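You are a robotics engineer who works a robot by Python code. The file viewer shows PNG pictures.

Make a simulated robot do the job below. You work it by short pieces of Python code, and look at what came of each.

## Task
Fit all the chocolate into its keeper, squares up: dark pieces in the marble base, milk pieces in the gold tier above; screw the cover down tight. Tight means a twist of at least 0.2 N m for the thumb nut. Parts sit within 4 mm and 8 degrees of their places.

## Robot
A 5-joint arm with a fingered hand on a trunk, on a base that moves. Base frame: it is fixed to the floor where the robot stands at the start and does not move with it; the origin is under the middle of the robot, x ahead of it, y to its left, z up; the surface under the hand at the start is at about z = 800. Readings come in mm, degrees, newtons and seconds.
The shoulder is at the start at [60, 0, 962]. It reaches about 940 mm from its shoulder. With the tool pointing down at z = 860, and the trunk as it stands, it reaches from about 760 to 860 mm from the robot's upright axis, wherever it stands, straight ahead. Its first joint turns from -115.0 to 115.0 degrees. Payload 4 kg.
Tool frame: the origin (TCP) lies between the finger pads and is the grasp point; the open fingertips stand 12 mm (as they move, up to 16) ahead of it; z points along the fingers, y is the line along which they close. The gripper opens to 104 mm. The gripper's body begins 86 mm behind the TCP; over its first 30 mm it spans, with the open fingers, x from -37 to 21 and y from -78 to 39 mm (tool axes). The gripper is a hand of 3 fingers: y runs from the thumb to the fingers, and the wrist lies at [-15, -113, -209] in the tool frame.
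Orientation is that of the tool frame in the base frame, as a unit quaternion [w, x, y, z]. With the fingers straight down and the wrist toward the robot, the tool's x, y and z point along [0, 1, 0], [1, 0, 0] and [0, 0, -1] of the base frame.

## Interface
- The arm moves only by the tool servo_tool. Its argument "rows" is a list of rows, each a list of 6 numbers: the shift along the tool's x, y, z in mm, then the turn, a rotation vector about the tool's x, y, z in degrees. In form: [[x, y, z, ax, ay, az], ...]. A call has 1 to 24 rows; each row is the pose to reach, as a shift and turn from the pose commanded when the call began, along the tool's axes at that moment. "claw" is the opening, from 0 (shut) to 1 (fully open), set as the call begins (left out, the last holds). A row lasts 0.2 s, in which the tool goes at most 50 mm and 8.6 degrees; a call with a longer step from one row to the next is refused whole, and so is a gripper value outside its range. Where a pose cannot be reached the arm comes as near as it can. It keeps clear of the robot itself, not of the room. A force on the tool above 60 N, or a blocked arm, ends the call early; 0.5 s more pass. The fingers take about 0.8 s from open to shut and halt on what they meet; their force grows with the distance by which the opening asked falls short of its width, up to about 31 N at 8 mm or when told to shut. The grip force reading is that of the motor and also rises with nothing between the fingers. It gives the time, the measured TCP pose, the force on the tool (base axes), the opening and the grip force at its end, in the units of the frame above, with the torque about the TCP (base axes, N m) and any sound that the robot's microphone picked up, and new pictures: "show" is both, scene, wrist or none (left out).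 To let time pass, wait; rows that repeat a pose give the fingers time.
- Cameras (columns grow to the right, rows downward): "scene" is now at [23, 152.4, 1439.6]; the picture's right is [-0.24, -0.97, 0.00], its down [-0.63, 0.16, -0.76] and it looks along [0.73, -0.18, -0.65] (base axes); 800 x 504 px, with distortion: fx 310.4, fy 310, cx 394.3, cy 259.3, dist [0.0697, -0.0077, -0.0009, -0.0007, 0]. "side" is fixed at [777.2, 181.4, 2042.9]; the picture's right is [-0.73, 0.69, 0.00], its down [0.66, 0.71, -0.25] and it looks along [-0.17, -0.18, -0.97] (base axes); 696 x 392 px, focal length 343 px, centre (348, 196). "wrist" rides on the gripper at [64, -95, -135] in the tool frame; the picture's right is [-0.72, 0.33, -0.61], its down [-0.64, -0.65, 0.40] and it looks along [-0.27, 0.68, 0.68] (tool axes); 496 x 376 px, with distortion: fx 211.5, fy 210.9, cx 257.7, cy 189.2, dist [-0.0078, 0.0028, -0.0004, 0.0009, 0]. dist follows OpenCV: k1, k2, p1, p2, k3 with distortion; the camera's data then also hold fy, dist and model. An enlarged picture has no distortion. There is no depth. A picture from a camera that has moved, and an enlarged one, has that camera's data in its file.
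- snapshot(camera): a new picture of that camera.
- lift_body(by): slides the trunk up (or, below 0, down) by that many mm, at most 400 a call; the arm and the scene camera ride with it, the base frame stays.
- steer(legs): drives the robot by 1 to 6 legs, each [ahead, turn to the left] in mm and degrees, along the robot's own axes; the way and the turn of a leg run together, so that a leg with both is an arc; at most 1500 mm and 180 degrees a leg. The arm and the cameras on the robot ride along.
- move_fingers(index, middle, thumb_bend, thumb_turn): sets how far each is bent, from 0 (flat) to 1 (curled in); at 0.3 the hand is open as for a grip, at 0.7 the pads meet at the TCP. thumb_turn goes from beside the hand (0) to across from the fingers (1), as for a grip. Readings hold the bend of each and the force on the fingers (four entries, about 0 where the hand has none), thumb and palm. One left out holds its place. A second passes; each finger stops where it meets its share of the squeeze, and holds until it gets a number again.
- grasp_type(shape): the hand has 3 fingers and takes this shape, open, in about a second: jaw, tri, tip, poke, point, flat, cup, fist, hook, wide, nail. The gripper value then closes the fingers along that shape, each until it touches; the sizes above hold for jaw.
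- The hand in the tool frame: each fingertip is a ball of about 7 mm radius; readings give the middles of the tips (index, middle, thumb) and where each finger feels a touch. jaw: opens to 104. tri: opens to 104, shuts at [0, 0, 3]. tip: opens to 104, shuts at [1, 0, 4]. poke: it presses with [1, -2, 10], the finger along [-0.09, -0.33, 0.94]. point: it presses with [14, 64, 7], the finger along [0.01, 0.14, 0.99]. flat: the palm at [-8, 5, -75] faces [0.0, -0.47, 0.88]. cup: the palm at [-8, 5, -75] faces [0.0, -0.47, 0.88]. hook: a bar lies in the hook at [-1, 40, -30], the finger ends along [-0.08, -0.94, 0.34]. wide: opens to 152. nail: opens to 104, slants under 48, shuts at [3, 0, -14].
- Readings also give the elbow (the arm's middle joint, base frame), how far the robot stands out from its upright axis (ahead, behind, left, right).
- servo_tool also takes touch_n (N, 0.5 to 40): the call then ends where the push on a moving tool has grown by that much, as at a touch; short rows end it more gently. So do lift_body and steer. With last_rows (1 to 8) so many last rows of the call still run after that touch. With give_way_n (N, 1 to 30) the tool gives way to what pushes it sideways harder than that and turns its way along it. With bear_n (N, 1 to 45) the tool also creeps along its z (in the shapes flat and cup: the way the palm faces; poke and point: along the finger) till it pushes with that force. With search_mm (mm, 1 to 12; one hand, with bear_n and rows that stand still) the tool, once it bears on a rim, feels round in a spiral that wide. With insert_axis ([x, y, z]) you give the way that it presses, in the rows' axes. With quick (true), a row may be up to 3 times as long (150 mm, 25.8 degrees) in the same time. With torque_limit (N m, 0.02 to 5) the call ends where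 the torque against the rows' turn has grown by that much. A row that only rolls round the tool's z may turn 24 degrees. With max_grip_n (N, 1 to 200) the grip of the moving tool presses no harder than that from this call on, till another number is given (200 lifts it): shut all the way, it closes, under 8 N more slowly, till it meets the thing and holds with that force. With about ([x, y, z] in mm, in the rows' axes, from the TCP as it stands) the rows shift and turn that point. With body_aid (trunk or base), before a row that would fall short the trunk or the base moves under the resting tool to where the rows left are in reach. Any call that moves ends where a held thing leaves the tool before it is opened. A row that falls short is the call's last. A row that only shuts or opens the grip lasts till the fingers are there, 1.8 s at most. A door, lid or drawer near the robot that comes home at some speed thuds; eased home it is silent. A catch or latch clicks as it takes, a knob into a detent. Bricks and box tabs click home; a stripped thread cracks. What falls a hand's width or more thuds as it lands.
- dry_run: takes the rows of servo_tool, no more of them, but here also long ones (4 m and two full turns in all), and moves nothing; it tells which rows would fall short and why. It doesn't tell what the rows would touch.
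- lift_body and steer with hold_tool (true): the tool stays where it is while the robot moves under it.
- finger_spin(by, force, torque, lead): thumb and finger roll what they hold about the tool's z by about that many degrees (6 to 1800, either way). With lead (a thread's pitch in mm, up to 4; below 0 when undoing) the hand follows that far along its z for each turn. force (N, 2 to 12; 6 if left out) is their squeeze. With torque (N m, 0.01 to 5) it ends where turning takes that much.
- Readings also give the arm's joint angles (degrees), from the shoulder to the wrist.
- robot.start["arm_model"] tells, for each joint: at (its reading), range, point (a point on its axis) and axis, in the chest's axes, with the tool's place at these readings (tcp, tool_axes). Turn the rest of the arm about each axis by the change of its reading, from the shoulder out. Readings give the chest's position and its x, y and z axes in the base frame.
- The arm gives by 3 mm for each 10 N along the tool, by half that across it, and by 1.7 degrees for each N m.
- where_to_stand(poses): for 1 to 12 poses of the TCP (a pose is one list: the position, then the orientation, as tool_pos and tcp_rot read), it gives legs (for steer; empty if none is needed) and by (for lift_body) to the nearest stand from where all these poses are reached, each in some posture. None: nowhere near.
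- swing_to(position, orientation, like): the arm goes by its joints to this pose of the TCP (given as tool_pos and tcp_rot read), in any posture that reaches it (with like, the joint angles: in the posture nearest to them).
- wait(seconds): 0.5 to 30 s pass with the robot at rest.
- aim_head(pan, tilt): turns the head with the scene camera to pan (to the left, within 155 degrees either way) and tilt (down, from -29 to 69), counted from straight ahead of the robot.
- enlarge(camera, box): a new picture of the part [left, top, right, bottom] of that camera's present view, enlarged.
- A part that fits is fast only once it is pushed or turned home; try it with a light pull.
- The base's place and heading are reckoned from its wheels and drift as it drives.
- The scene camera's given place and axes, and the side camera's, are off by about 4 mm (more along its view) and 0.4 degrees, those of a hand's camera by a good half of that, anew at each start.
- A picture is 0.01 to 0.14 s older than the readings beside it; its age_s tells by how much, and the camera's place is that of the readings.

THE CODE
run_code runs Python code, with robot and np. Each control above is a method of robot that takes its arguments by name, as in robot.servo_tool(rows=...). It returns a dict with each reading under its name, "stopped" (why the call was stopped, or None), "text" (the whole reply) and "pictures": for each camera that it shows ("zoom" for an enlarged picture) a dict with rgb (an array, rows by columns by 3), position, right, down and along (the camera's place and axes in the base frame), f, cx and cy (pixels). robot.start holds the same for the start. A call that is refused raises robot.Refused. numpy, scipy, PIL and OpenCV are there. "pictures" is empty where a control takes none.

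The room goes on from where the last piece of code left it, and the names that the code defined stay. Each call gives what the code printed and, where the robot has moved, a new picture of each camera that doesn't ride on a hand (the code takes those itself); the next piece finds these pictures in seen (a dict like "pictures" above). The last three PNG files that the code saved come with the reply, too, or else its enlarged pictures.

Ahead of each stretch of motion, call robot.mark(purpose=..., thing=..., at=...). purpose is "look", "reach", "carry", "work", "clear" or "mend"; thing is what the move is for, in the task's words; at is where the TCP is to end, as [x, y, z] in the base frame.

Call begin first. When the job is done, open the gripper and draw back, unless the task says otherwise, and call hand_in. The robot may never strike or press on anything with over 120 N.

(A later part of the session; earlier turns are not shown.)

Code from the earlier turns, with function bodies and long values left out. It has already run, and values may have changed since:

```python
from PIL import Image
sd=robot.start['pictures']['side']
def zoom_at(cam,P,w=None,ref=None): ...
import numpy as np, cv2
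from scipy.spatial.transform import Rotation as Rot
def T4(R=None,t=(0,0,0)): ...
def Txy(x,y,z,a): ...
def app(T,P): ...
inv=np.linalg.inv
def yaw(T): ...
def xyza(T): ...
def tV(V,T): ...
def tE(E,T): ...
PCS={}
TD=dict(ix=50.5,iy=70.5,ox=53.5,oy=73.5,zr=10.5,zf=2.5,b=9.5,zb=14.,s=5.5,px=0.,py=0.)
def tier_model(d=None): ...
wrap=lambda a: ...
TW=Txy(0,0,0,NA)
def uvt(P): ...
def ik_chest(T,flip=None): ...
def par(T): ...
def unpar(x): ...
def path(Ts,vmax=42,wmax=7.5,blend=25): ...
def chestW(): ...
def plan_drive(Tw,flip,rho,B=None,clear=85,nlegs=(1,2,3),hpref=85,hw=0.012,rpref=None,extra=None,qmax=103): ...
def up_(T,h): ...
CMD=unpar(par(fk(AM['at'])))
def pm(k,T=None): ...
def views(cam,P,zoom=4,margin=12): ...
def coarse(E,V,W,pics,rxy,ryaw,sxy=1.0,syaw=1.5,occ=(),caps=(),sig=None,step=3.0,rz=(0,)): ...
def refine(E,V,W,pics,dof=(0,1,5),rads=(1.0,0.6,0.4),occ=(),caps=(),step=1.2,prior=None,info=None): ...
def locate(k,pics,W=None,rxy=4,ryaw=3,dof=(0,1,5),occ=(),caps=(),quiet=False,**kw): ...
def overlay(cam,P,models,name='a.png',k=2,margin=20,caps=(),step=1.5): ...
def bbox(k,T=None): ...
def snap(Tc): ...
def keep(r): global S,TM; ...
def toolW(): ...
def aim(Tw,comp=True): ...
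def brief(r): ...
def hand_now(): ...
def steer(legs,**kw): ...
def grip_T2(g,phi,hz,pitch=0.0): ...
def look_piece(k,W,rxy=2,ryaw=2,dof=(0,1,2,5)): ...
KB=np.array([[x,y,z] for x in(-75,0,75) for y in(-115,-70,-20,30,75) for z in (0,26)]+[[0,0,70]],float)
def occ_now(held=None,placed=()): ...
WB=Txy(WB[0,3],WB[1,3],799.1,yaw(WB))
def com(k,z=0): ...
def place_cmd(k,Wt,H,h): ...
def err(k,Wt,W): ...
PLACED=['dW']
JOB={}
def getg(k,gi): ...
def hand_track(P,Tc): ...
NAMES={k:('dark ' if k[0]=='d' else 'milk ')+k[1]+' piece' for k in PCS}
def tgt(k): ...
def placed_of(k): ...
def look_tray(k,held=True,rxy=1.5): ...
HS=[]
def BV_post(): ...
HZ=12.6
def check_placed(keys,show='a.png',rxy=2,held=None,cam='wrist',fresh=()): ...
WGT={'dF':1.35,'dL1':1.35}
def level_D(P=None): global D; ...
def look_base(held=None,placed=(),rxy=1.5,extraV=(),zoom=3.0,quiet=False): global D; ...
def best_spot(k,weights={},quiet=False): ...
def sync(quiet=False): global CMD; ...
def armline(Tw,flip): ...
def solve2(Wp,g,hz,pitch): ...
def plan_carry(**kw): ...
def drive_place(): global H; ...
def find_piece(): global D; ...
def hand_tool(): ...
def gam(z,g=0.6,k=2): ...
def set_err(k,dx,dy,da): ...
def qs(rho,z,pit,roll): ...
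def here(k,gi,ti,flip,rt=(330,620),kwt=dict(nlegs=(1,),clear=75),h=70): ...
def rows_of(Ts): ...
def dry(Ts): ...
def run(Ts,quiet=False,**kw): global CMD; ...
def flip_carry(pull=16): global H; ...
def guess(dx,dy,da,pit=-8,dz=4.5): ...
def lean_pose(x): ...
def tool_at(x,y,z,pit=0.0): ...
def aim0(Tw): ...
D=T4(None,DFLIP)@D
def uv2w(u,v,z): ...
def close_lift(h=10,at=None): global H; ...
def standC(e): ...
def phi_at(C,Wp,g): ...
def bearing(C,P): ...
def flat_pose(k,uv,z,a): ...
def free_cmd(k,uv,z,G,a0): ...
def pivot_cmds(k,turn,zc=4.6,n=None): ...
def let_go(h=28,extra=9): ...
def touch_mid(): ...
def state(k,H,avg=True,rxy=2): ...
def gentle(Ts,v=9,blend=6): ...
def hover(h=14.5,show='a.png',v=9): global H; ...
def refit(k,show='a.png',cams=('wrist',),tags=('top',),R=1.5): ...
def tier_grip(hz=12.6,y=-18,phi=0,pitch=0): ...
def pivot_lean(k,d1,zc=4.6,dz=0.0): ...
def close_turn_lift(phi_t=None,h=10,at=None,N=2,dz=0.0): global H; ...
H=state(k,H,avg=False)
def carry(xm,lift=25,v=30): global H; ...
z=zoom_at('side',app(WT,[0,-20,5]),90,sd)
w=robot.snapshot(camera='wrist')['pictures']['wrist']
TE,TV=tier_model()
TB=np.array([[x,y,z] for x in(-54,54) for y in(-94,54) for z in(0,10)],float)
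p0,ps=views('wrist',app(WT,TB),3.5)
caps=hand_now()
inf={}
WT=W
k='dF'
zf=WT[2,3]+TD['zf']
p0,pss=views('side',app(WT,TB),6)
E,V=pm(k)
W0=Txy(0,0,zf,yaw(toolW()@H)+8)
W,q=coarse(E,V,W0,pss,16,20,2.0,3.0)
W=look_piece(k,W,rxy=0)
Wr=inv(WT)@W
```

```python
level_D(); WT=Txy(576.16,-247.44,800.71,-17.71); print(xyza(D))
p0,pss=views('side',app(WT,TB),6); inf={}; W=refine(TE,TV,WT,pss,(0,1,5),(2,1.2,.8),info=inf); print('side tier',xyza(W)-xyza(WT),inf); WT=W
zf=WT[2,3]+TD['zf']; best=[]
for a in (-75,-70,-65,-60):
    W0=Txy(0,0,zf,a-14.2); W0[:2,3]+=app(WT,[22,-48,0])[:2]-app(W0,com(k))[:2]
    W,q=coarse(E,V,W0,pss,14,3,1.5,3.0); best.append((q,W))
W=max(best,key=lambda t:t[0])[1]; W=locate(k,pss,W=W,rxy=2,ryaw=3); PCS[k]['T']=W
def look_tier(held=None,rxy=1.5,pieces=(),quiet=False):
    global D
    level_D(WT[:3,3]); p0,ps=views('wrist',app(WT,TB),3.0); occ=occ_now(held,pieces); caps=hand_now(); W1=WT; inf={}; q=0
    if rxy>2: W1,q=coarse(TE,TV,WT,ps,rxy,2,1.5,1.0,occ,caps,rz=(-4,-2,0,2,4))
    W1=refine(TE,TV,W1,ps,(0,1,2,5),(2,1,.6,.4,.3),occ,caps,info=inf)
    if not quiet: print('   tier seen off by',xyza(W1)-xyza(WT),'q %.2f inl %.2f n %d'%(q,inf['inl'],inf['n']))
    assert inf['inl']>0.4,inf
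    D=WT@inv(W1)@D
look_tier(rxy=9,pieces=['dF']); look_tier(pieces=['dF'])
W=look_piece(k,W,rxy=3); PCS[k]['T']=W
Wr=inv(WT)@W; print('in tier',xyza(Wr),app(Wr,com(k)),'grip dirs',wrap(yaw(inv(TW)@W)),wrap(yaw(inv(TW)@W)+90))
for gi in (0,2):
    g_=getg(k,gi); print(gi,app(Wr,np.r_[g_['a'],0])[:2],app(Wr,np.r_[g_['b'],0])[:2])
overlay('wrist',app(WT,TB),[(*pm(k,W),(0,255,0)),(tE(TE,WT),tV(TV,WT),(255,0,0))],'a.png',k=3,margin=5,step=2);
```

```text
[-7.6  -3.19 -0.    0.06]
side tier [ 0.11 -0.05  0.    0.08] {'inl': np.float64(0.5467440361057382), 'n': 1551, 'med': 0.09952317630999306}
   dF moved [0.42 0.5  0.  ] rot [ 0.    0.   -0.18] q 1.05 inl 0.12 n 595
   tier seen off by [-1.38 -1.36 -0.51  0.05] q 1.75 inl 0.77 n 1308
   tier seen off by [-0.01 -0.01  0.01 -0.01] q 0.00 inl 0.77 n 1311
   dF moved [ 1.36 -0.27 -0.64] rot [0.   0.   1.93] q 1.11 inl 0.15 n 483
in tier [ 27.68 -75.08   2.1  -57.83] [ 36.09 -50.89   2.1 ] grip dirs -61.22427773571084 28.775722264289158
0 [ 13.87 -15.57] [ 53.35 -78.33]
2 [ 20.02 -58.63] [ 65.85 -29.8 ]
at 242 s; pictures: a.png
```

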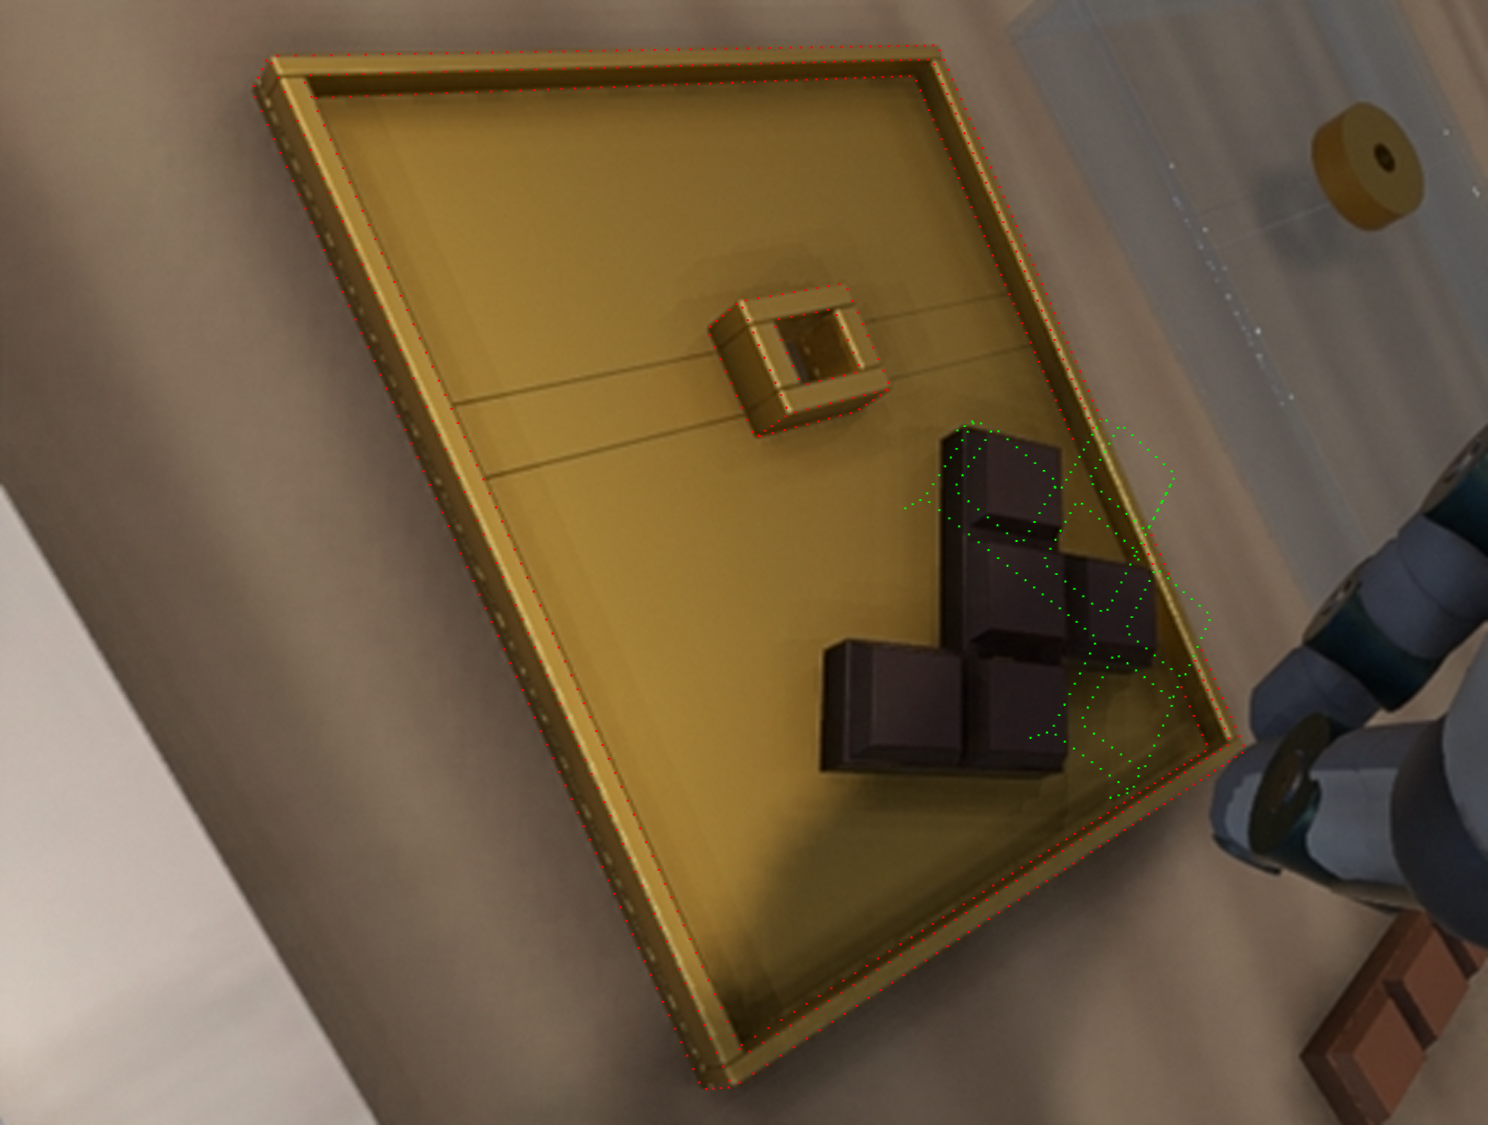

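```python
best=[]
for a in (-122,-116,-110):
    W0=WT@Txy(0,0,TD['zf'],a); W0[:2,3]+=app(WT,[18,-50,0])[:2]-app(W0,com(k))[:2]
    W,q=coarse(E,V,W0,pss,14,3,1.5,3.0); best.append((q,W)); print(q)
W=max(best,key=lambda t:t[0])[1]; W=locate(k,pss,W=W,rxy=2,ryaw=3)
W=look_piece(k,W,rxy=3); PCS[k]['T']=W
Wr=inv(WT)@W; print('in tier',xyza(Wr),app(Wr,com(k)),'grip dirs',wrap(yaw(inv(TW)@W)),wrap(yaw(inv(TW)@W)+90))
for gi in (0,2):
    g_=getg(k,gi); print(gi,app(Wr,np.r_[g_['a'],0])[:2],app(Wr,np.r_[g_['b'],0])[:2])
overlay('wrist',app(WT,TB),[(*pm(k,W),(0,255,0))],'a.png',k=2,margin=5,step=2);
print(bearing(chestW(),app(W,com(k))))
```

```text
2.7319585137505653
2.992341105437115
2.3802060460340746
   dF moved [-0.53 -0.18  0.  ] rot [ 0.    0.   -1.02] q 1.45 inl 0.36 n 579
   dF moved [0.05 0.1  0.16] rot [ 0.    0.   -0.01] q 2.56 inl 0.83 n 510
in tier [  -9.06  -57.41    2.9  -117.03] [ 16.02 -52.25   2.9 ] grip dirs -120.43059389483369 -30.43059389483369
0 [ 34.99 -15.09] [  1.29 -81.13]
2 [  1.15 -42.42] [ 49.37 -67.03]
(np.float64(13.561666252794312), np.float64(658.9858583371248))
at 242 s; pictures: a.png
```

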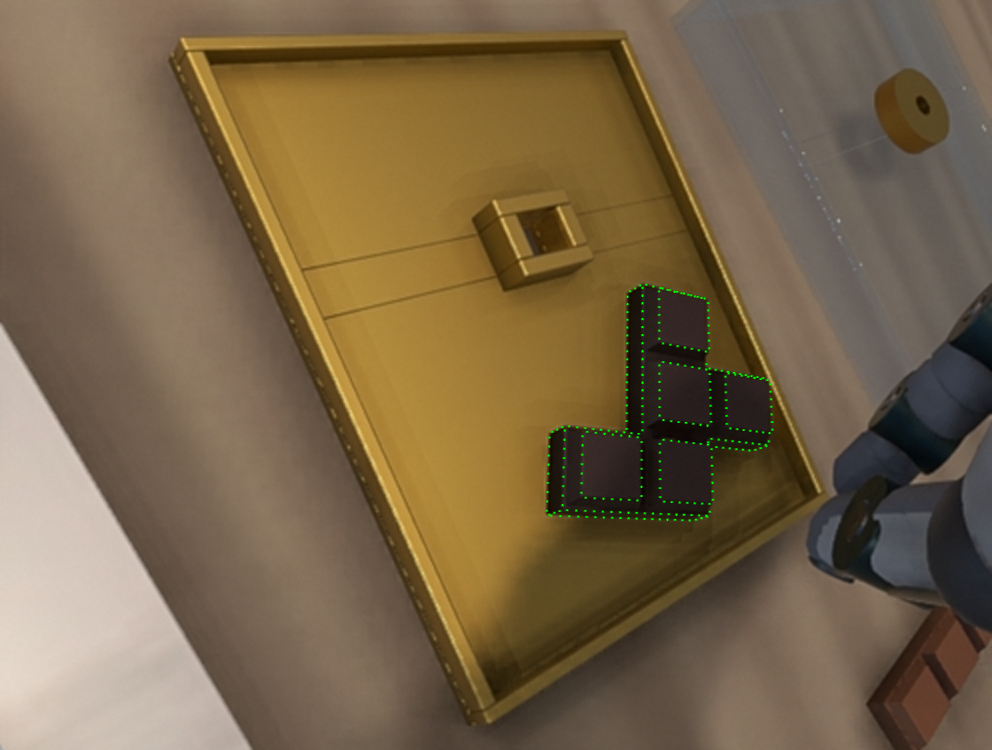

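```python
g=getg('dF',2); b=plan_drive(WT@tier_grip(),False,(330,680),nlegs=(1,),clear=65,hpref=90,hw=0.2)
ph=phi_at(b['C'],PCS[k]['T'],g); Tp=PCS[k]['T']@grip_T2(g,ph,HZ,0); print(ph,phi_at(b['C'],tgt(k),g))
JOB.pop('Wt',None); JOB.update(k=k,g=g,ti=0,phi=ph,flip=False,pick=b,Tpre=snap(inv(b['C'])@up_(Tp,74)))
print(hand_track(b['P'],JOB['Tpre'])[::3,0].round(0).tolist())
robot.mark(purpose='mend',thing=NAMES[k],at=[float(x) for x in Tp[:3,3]])
r=run(path([CMD,JOB['Tpre']]),claw=48/103.5); assert not r['stopped']
r=steer(b['legs']); assert not r['stopped']
look_tier(rxy=8,pieces=['dF']); look_tier(pieces=['dF']); W=look_piece(k,PCS[k]['T'],rxy=2); PCS[k]['T']=W
overlay('wrist',app(WT,TB),[(*pm(k,W),(0,255,0)),(tE(TE,WT),tV(TV,WT),(255,0,0))],'a.png',k=2,margin=5,step=2);
```

```text
legs [[212.0, 21.0]] end [  10. -155.   89.] rho 490 q1 93 az -3.4 clear 91 cost 2.3
18.32525051422819 -9.286588484292528
[[561.0, -586.0, 881.0], [592.0, -496.0, 881.0], [615.0, -404.0, 881.0], [632.0, -311.0, 881.0], [641.0, -216.0, 881.0]]
  t 245.4 stop None F [-0.1, -0.7, 0.2] w 45.0 grip 0.0 ff [0.0, 0.1, 0.1, 0.0, 0.1, 0.0] q [97.6, 41.2, 0.0, 101.5, 0.0, -3.6, 28.6] touch None
   track err (world) [ 2.57 -4.5   0.68] [-0.08  0.25  0.07]
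  t 247.3 stop None F [0.6, 0.5, 0.7] w 45.0 grip 0.0 ff [0.1, 0.0, 0.0, 0.1, 0.0, 0.0] q [97.7, 41.1, 0.0, 101.6, 0.0, -3.6, 28.4] touch None
   base [  12.09 -150.9    89.06] track [-3.19 -2.55 -1.83]
   tier seen off by [ 0.39 -5.28  0.01 -0.25] q 1.76 inl 0.56 n 1558
   tier seen off by [ 0.    0.    0.01 -0.  ] q 0.00 inl 0.56 n 1543
   dF moved [-0.03 -0.04 -0.03] rot [ 0.    0.   -0.06] q 2.11 inl 0.64 n 427
at 247 s; pictures: scene, side, a.png
```

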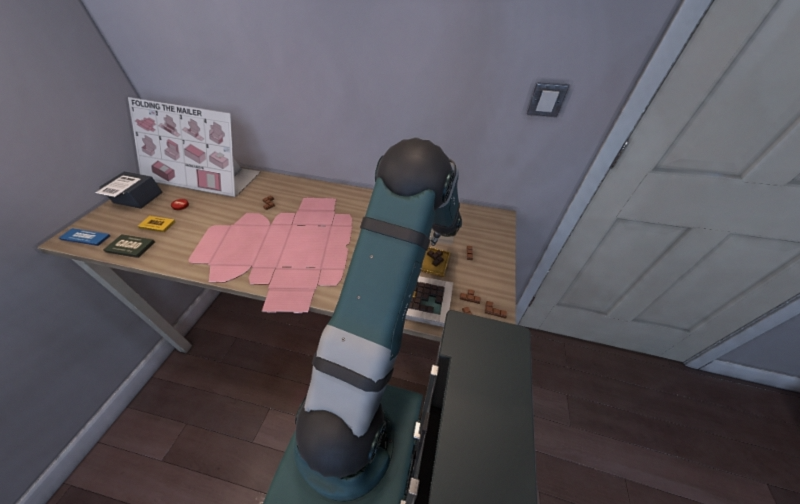

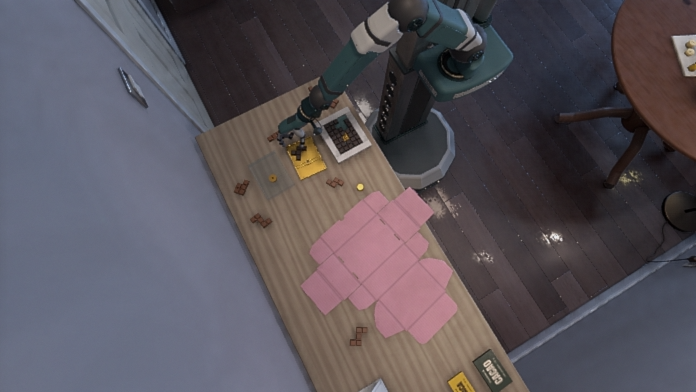

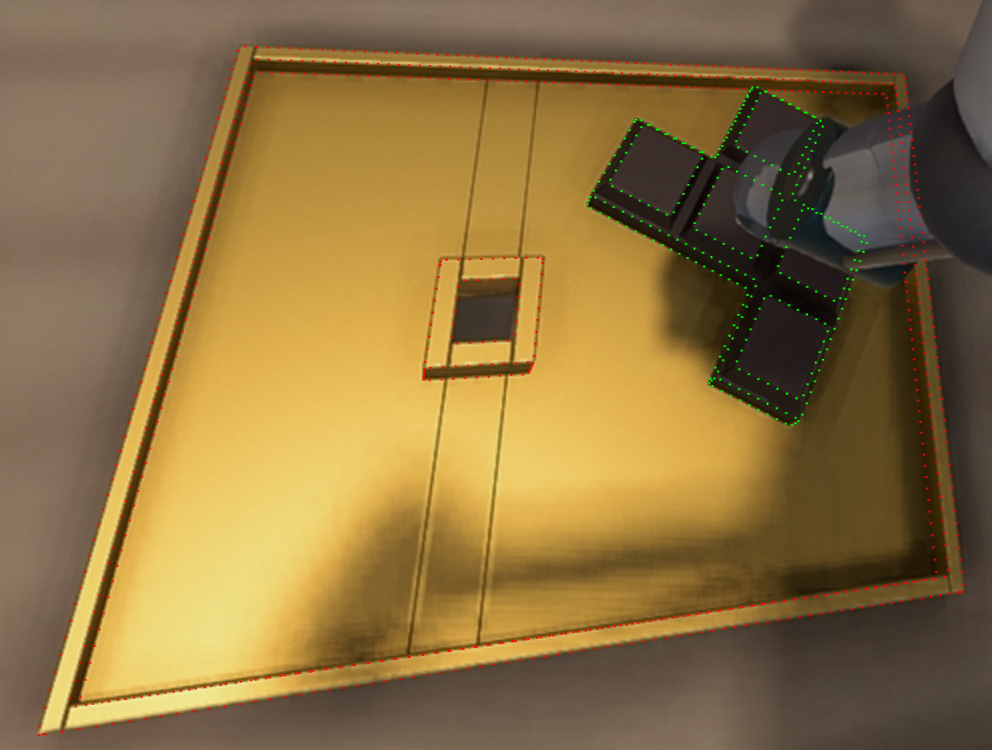

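```python
JOB['phi'],Tg=solve2(PCS[k]['T'],g,18.6,-4.0); print(JOB['phi'],app(inv(WT)@Tg,[[0,31,4],[0,-31,3]]))
Ts=path([CMD,snap(aim(up_(Tg,25))),snap(aim(up_(Tg,5)))],vmax=28,blend=10)+[snap(aim(up_(Tg,h))) for h in (1.5,0)]
r=run(Ts); assert not r['stopped']
look_tier(pieces=['dF']); W=look_piece(k,PCS[k]['T'],dof=(0,1,5)); PCS[k]['T']=W; print('   tcp in piece',(inv(W)@toolW())[:3,3],'want',(inv(W)@Tg)[:3,3])
r=run([CMD],claw=0.0,max_grip_n=2); W=look_piece(k,W,dof=(0,1,5)); PCS[k]['T']=W
overlay('wrist',bbox(k,W),[(*pm(k,W),(255,255,0))],'a.png',k=2,margin=40,step=2);
```

```text
19.26890515946185 [[ 52.81 -68.91  19.87]
 [ -2.45 -41.01  16.48]]
  t 248.7 stop None F [-0.1, 0.5, 0.2] w 45.0 grip 0.0 ff [0.0, 0.0, 0.0, 0.0, 0.0, 0.0] q [97.8, 49.9, 0.0, 102.6, 0.0, -17.2, 28.1] touch None
   track err (world) [ 2.99 -3.15 -0.2 ] [-0.1   0.22  0.17]
   tier seen off by [1.05 1.11 1.35 0.07] q 0.00 inl 0.61 n 1345
   dF moved [-0.07  0.08  0.  ] rot [ 0.    0.   -0.14] q 2.11 inl 0.87 n 332
   tcp in piece [-16.26  29.89  18.87] want [-16.67  29.25  18.6 ]
  t 249.9 stop None F [-0.15, 0.18, 0.13] w 29.4 grip 2.5 ff [2.0, 0.0, 0.1, 0.0, 1.8, 0.1] q [97.8, 49.8, 0.0, 102.7, 0.0, -17.2, 28.1] touch [[-1.1, 18.2, 7.6], None, [-1.0, -17.7, 6.0]]
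   track err (world) [ 3.4  -4.89  0.56] [-0.12  0.17  0.16]
   dF moved [-0.82 -0.53  0.  ] rot [ 0.    0.   -0.33] q 1.65 inl 0.60 n 346
at 250 s; pictures: scene, side, a.png
```

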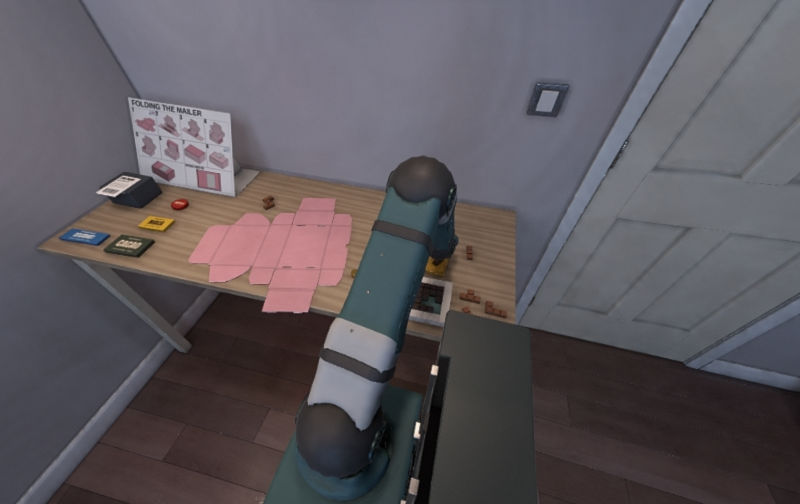

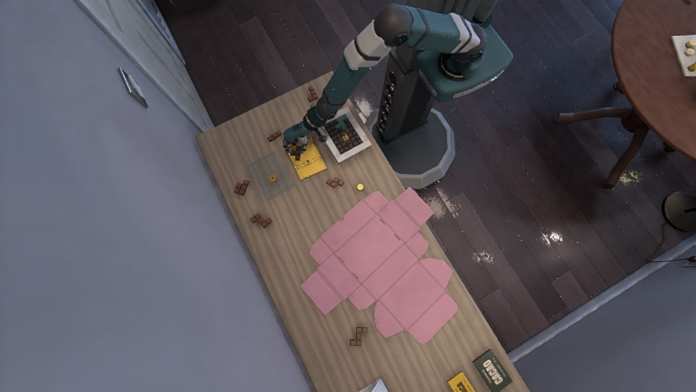

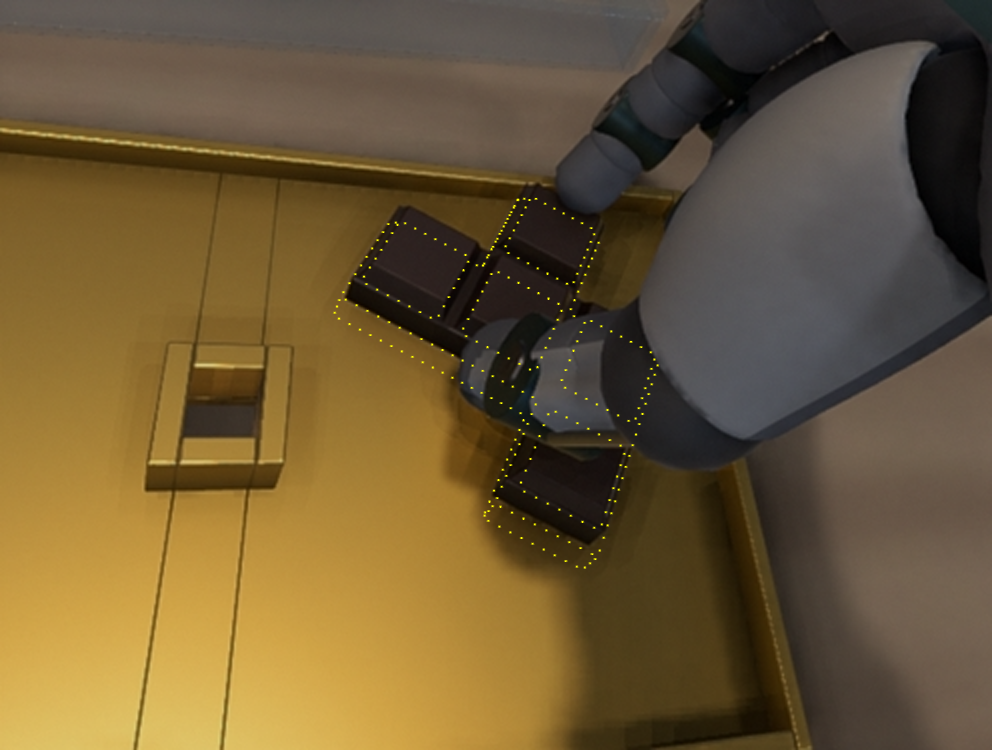

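```python
W=look_piece(k,W,rxy=4.5,dof=(0,1,5)); PCS[k]['T']=W; H=inv(toolW())@W; print(app(inv(WT)@W,com(k)))
def slide_turn(k,uv1,d1,lag=0.0,zc=4.8,dz=0.0):
    Wn=toolW()@H; c=app(Wn,com(k)); uv0=uvt(c); a0=yaw(Wn); W0=flat_pose(k,uv0,app(Wn,com(k,0))[2],a0); G0=inv(W0)@toolW(); z=W0[2,3]; uv1=uv0 if uv1 is None else np.array(uv1)
    ax=G0[:3,1]*[1,1,0]; ax/=np.linalg.norm(ax); p=app(G0,[0,0,zc])
    G=lambda d:T4(None,p)@T4(Rot.from_rotvec(ax*d,degrees=True).as_matrix())@T4(None,-p)@G0
    n=int(max(abs(d1)/3.6/(1-lag),np.linalg.norm(uv1-uv0)/8))+2; s=np.linspace(0,1,n+1)[1:]; ease=lambda s:0.5*s+0.5*(s*s*(3-2*s)); out=[]; a=a0
    for si in s:
        s1=ease(min(1,si/(1-1.5*lag))); s2=ease(np.clip((si-lag)/(1-lag),0,1)); T,a=free_cmd(k,uv0+(uv1-uv0)*s1,z+dz*s2,G(d1*s2),a); out.append(T)
    return out,inv(G(d1)),flat_pose(k,uv1,z,a)
pht=phi_at(chestW(),tgt(k),g); print(pht)
Ts,Hn,Wend=slide_turn(k,uvt(app(WT,[-2,-51,0])),pht-JOB['phi'],lag=0.2,zc=6.8); print(len(Ts),xyza(inv(WT)@Wend),ik_chest(Ts[-1])[0])
r=run(Ts)
if r['stopped']: sync()
look_tier(); W=look_piece(k,Wend,rxy=5,ryaw=6,dof=(0,1,5)); PCS[k]['T']=W; print(app(inv(WT)@W,com(k)),yaw(inv(WT)@W))
overlay('wrist',bbox(k,W),[(*pm(k,W),(255,255,0))],'a.png',k=2,margin=60,step=2);
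```

```text
dF moved [ 2.84 -2.84  0.  ] rot [ 0.    0.   -0.08] q 2.45 inl 0.86 n 322
[ 18.86 -54.85   2.87]
-9.767800335114336
12 [-19.74 -69.47   2.87 -82.51] [ 94.61  47.31   0.   103.18   0.   -11.84 -14.92]
  t 252.6 stop None F [-0.8, -0.6, 1.7] w 30.4 grip 2.2 ff [2.4, 0.1, 0.1, 0.0, 1.7, 0.0] q [94.6, 47.4, 0.0, 103.4, 0.0, -12.4, -14.7] touch [[0.4, 19.3, 8.3], None, [-0.3, -16.5, 5.9]]
   track err (world) [ 3.88 -0.85 -1.91] [-0.33  0.21  0.32]
   tier seen off by [-0.01 -0.57 -2.48 -0.1 ] q 0.00 inl 0.52 n 1065
   dF moved [0.64 4.31 0.  ] rot [ 0.    0.   -1.71] q 2.29 inl 0.90 n 331
[ -2.69 -46.69   2.87] -84.22452310017395
at 253 s; pictures: scene, side, a.png
```

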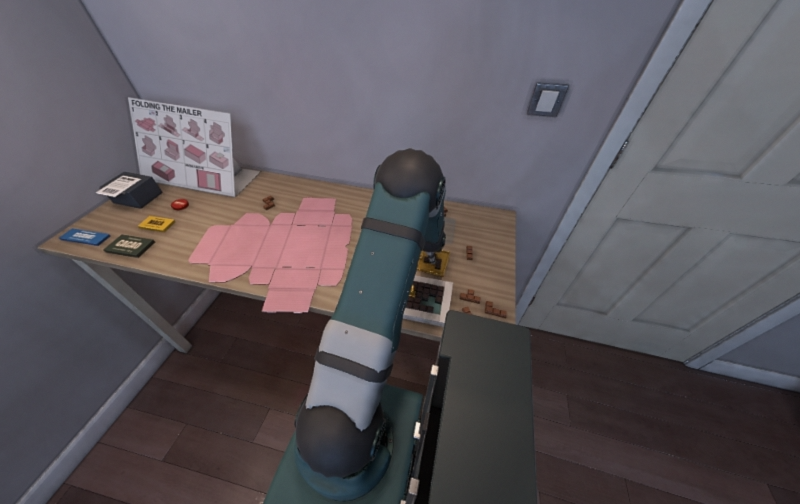

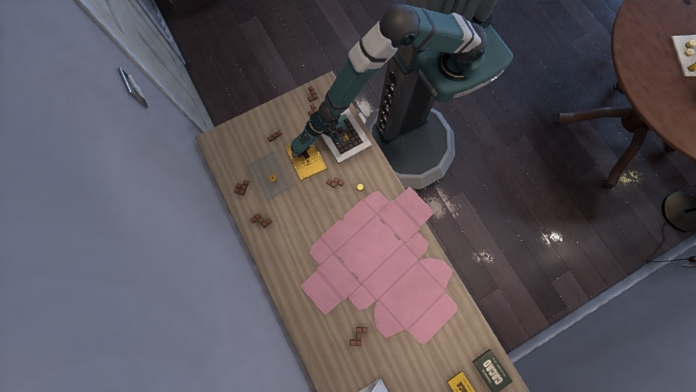

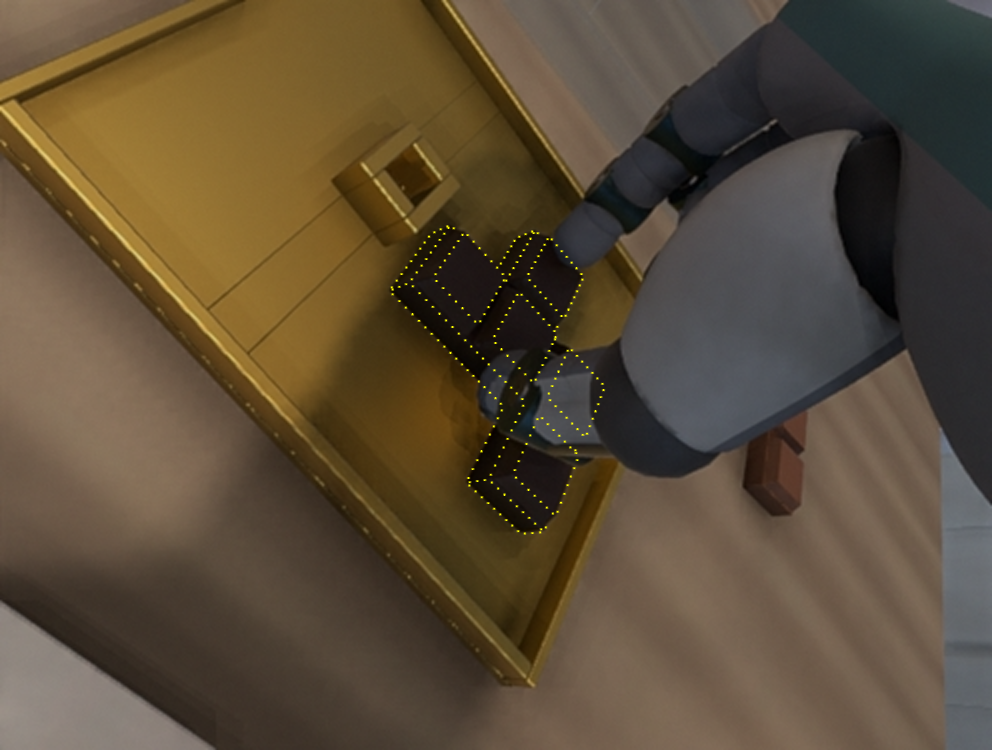

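```python
JOB['phi'],Tg=solve2(PCS[k]['T'],g,13.2,-0.2); print(JOB['phi'])
r=run([CMD,snap(aim(up_(Tg,5))),snap(aim(up_(Tg,2.0))),snap(aim(up_(Tg,0.6))),snap(aim(Tg))],claw=45/103.5)
W=look_piece(k,PCS[k]['T']); JOB['W']=W; print('   tcp in piece',(inv(W)@toolW())[:3,3],'want',(inv(PCS[k]['T'])@Tg)[:3,3])
```

```text
-6.0667058075666205
  t 254.4 stop None F [0.8, -0.3, 1.9] w 45.4 grip 0.0 ff [1.6, 0.0, 0.0, 0.1, 1.0, 0.0] q [95.0, 48.8, 0.0, 99.6, 0.0, -5.9, -10.4] touch [[2.7, 31.3, 11.5], None, [2.9, -33.4, 11.9]]
   track err (world) [ 3.64 -2.02 -0.22] [-0.15  0.1   0.  ]
   dF moved [-0.15 -1.49  1.62] rot [0.   0.   0.31] q 1.77 inl 0.89 n 347
   tcp in piece [-18.28  29.19  13.28] want [-18.04  29.34  13.2 ]
at 254 s; pictures: scene, side, 1652_zoom.png, 1653_zoom.png
```

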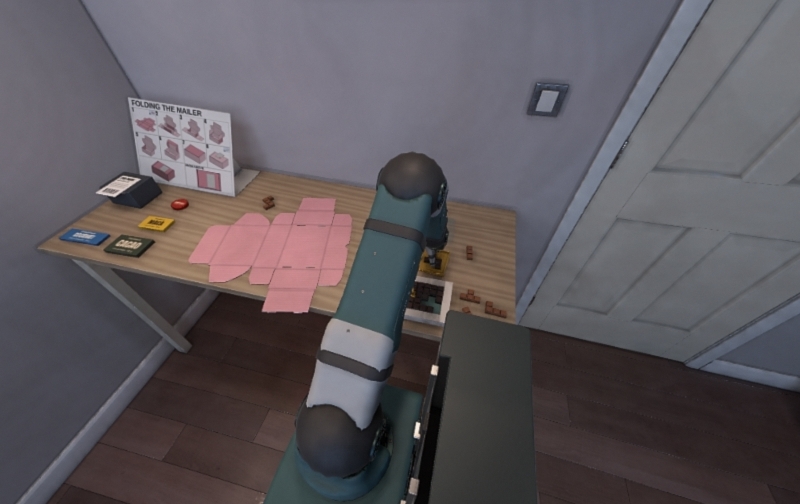

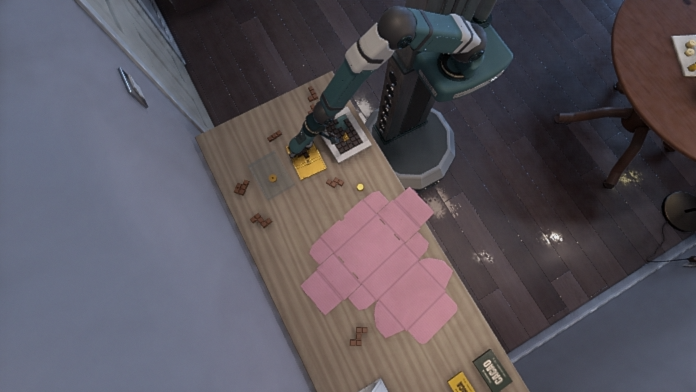

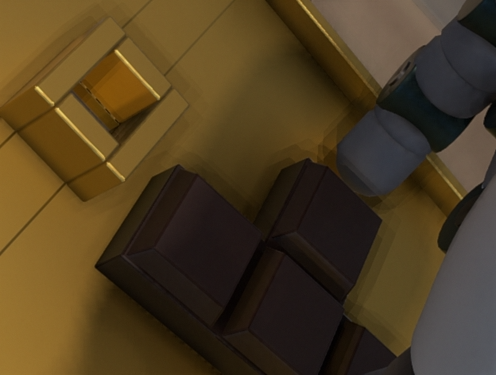

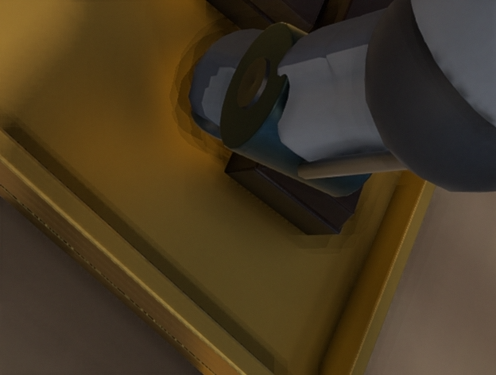

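```python
HS.clear(); r=run([CMD],claw=0.0,max_grip_n=5); H=state(k,inv(toolW())@JOB['W'],avg=False); print(S['fingertips'],S['bend'])
Ts,Hn,_=slide_turn(k,None,pht-JOB['phi']); JOB['phi']=pht
r=run(Ts+gentle([Ts[-1],snap(up_(Ts[-1],5))],3)); assert not r['stopped']; H=state(k,Hn,avg=False); print(S['fingertips'],S['bend'])
r=keep(robot.wait(seconds=2)); brief(r); H=state(k,H,avg=False); print(S['fingertips'],S['bend'])
```

```text
t 255.1 stop None F [0.15, 0.17, 2.99] w 36.0 grip 3.5 ff [2.7, 0.0, 0.1, 0.0, 2.9, 0.0] q [95.0, 48.8, 0.0, 99.6, 0.0, -5.8, -10.4] touch [[2.2, 23.8, 8.4], None, [1.6, -25.3, 9.3]]
   track err (world) [ 3.68 -2.   -0.01] [-0.13  0.1  -0.02]
   t 255.1 com in tool [-1.32 -9.7   5.58] (free [-1.59 -9.1   6.56] ) rot [-1.05  0.28 -0.  ] z 806.3 inl 0.69/520 w 36.0 F 3.5 2.7 2.9
[[0.0, 25.9, 4.7], [-8.5, -3.8, -47.0], [-0.3, -25.8, 3.6]] [0.55, 0.93, 0.56, 1.0]
  t 256.6 stop None F [0.2, -0.4, -0.7] w 35.8 grip 4.6 ff [4.2, 0.1, 0.0, 0.1, 4.0, 0.0] q [94.5, 48.3, 0.0, 100.2, 0.0, -6.5, -16.2] touch [[0.1, 19.7, 4.7], None, [0.0, -19.4, 5.5]]
   track err (world) [ 3.62 -0.3  -3.76] [0.05 0.17 0.02]
   t 256.6 com in tool [-1.12 -9.5   6.18] (free [-1.28 -9.21  6.7 ] ) rot [-0.56 -2.47  0.02] z 806.8 inl 0.88/535 w 35.8 F 4.6 4.2 4.0
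[[0.5, 25.9, 4.3], [-9.1, -2.7, -56.9], [0.1, -24.6, 2.9]] [0.56, 1.0, 0.57, 1.0]
  t 258.6 stop None F [0.02, -0.14, -0.37] w 35.8 grip 5.1 ff [4.3, 0.0, 0.1, 0.1, 4.0, 0.0] q [94.5, 48.2, 0.0, 100.2, 0.0, -6.5, -16.2] touch [[-1.0, 20.3, 5.6], None, [0.4, -20.2, 4.8]]
   t 258.6 com in tool [-1.19 -9.44  6.32] (free [-1.3  -9.22  6.71] ) rot [0.23 0.01 0.06] z 806.9 inl 0.90/522 w 35.8 F 5.1 4.3 4.0
[[0.5, 25.9, 4.3], [-9.1, -2.7, -56.9], [0.1, -24.6, 2.9]] [0.56, 1.0, 0.57, 1.0]
at 259 s; pictures: scene, side, 1673_zoom.png, 1674_zoom.png, 1675_zoom.png
```

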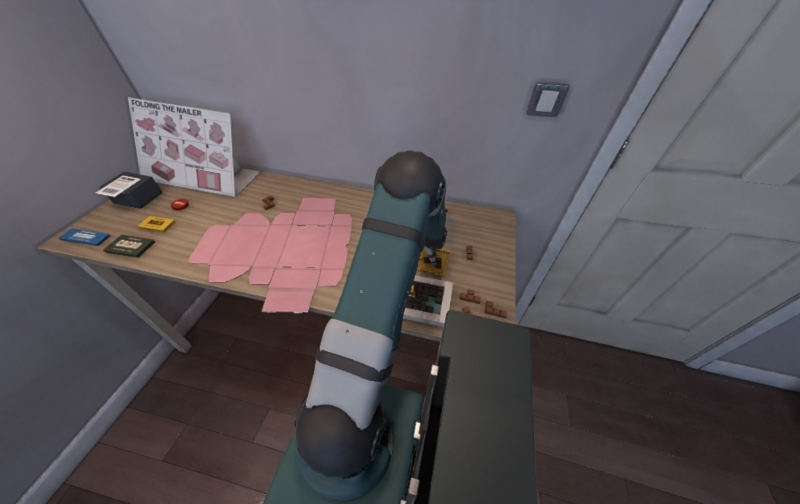

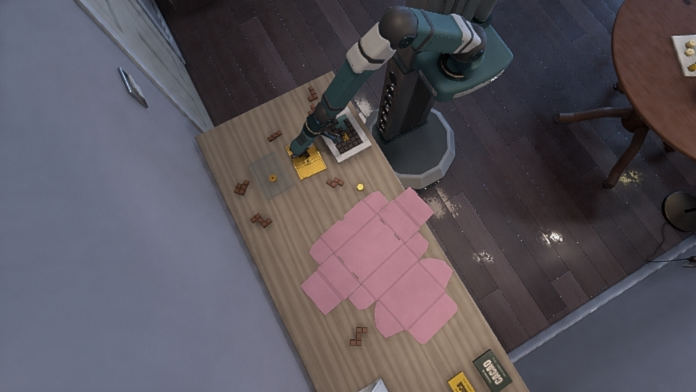

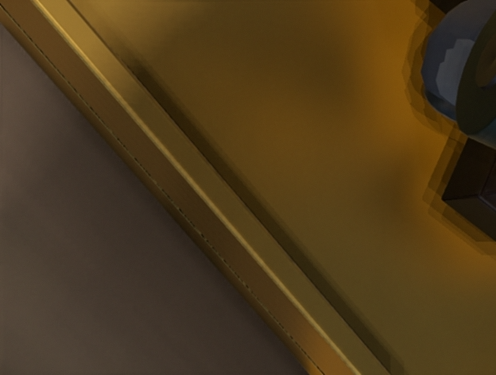

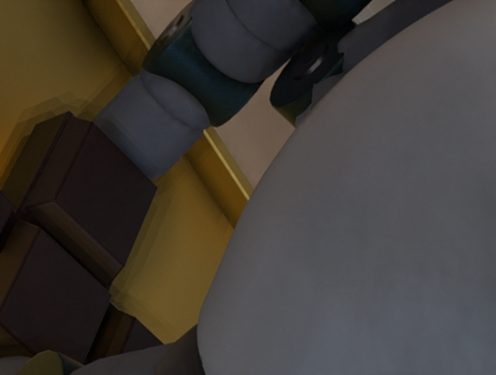

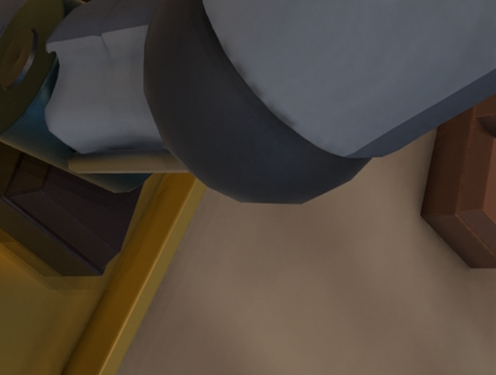

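```python
robot.mark(purpose='carry',thing=NAMES[k],at=[float(a) for a in (tgt(k)@inv(H))[:3,3]])
JOB['Wt']=best_spot(k,WGT); T2,a=place_cmd(k,JOB['Wt'],H,23); print('lean needed',a)
x0=par(CMD); x2=par(T2); x1=x0.copy(); x1[2]+=17; x1[0]-=4; xm=x0+(x2-x0)*0.33; xm[2]=x2[2]
Ts=gentle([CMD,unpar(x1),unpar(xm),T2],16,blend=14); print(len(Ts)); print([(inv(WB)@chestW()@T)[:3,3].round(0).tolist() for T in Ts])
r=run(Ts); assert not r['stopped']; H=state(k,H); look_tray(k,rxy=6); check_placed(['dW','dX','dI','dL2'],show=None,rxy=0,held=(k,H))
JOB['Wt']=best_spot(k,WGT); print('   lean needed %.2f'%place_cmd(k,JOB['Wt'],H,14)[1],'err',err(k,JOB['Wt'],toolW()@H))
overlay('wrist',bbox(k,JOB['Wt']),[(*pm(kk,PCS[kk]['T']),(0,255,0)) for kk in placed_of(k)]+[(*pm(k,toolW()@H),(255,255,0))],'a.png',k=2,margin=40,step=2);
```

```text
spot [-0.13 -0.03] -0.47 gaps {'dX': 0.51, 'dL2': -0.13, 'dI': 0.02, 'dW': 0.35, None: 0.65} least later -0.13
lean needed -1.7002682639249378
16
[[168.0, -36.0, 27.0], [166.0, -36.0, 34.0], [159.0, -37.0, 42.0], [145.0, -41.0, 47.0], [130.0, -44.0, 52.0], [115.0, -48.0, 56.0], [99.0, -51.0, 58.0], [83.0, -53.0, 59.0], [67.0, -55.0, 59.0], [51.0, -57.0, 59.0], [34.0, -59.0, 59.0], [18.0, -60.0, 59.0], [4.0, -61.0, 59.0], [-6.0, -62.0, 59.0], [-12.0, -62.0, 59.0], [-14.0, -62.0, 59.0]]
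  t 262.1 stop None F [1.1, -0.6, -0.2] w 35.8 grip 5.3 ff [3.9, 0.1, 0.1, 0.0, 3.7, 0.0] q [100.8, 27.9, 0.0, 137.5, 0.0, -23.7, -15.3] touch [[0.1, 19.6, 5.4], None, [-0.4, -20.3, 4.9]]
   track err (world) [ 2.7  -0.63 -3.18] [-0.4  -0.02  0.  ]
   t 262.1 com in tool [-1.2  -9.48  6.65] (free [-1.33 -9.28  6.99] ) rot [0.44 1.34 0.57] z 841.1 inl 0.80/522 w 35.8 F 5.3 3.9 3.7
   base seen off by [ 0.62  3.26  1.76 -0.04] tilt [ 0.09 -0.04] q 2.54 inl 0.80 n 986
   dW err [ 0.17 -0.46  0.5 ] inl 0.69 n 515 | free [ 0.28 -0.44 -0.06  0.27 -0.29  0.52] inl 0.72
   dX err [ 0.2  -0.7  -0.69] inl 0.86 n 340 | free [-0.22 -0.65  0.41 -0.39  0.41 -0.87] inl 0.86
   dI err [ 0.61 -0.63  0.16] inl 0.86 n 301 | free [ 0.86 -0.97 -0.8  -0.48  0.27  0.01] inl 0.82
   dL2 err [-0.92 -0.07 -2.14] inl 0.67 n 73 | free [ 1.25 -1.36 -1.82 -0.35  0.6  -1.79] inl 0.89
   spot [-0.11 -0.04] -0.43 gaps {'dX': 0.61, 'dL2': -0.13, 'dI': 0.02, 'dW': 0.3, None: 0.69} least later -0.13
   lean needed 0.32 err [-0.55 -3.82 21.45 -0.59 -0.49  0.65]
at 262 s; pictures: scene, side, a.png
```

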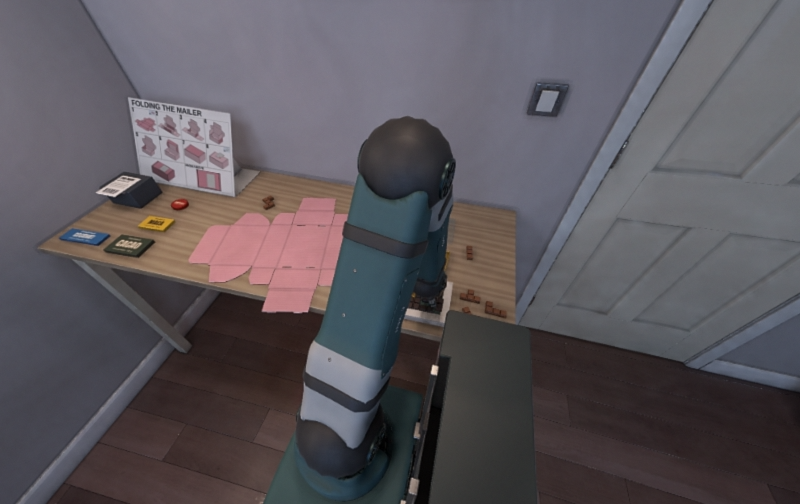

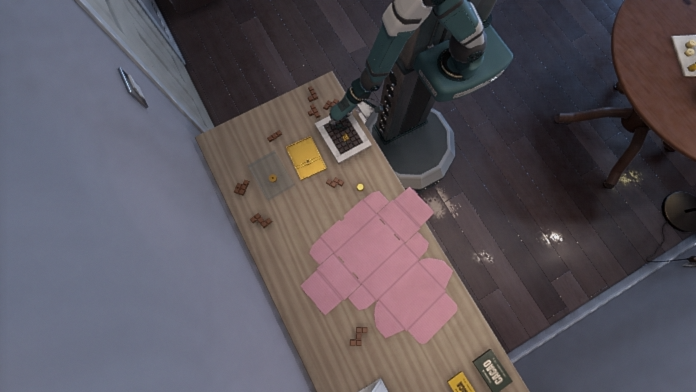

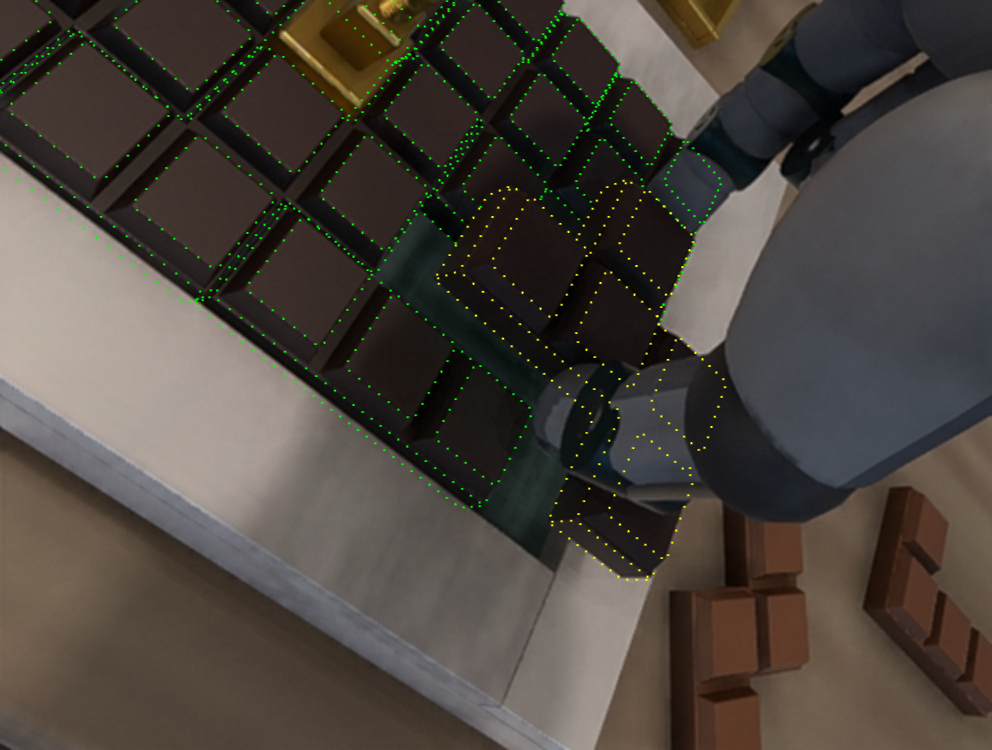

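```python
sv=PCS['dI']['T'].copy(); set_err('dI',-0.7,-0.62,0); JOB['Wt']=best_spot(k,WGT); PCS['dI']['T']=sv
hover(13.0,v=4)
```

```text
spot [-0.67 -0.06] 0.26 gaps {'dX': 0.28, 'dL2': -0.03, 'dI': 0.27, 'dW': 0.44, None: 0.35} least later -0.03
  t 263.2 stop None F [0.3, -0.5, -0.8] w 35.8 grip 5.0 ff [4.0, 0.0, 0.1, 0.0, 3.6, 0.1] q [100.4, 29.4, 0.0, 136.9, 0.0, -23.8, -14.8] touch [[-0.2, 20.3, 5.7], None, [0.0, -20.0, 4.6]]
   track err (world) [ 2.44 -1.66 -4.02] [-0.11 -0.04 -0.1 ]
   t 263.2 com in tool [-1.25 -9.45  6.78] (free [-1.35 -9.3   7.03] ) rot [ 0.28 -0.05  0.17] z 830.1 inl 0.80/534 w 35.8 F 5.0 4.0 3.6
   base seen off by [-0.28 -0.69 -0.95  0.02] tilt [0.04 0.02] q 0.00 inl 0.89 n 864
   err [-0.05 -0.46 13.05 -0.17  0.05  0.14] tcp over bottom 13.4
at 263 s; pictures: scene, side, a.png
```

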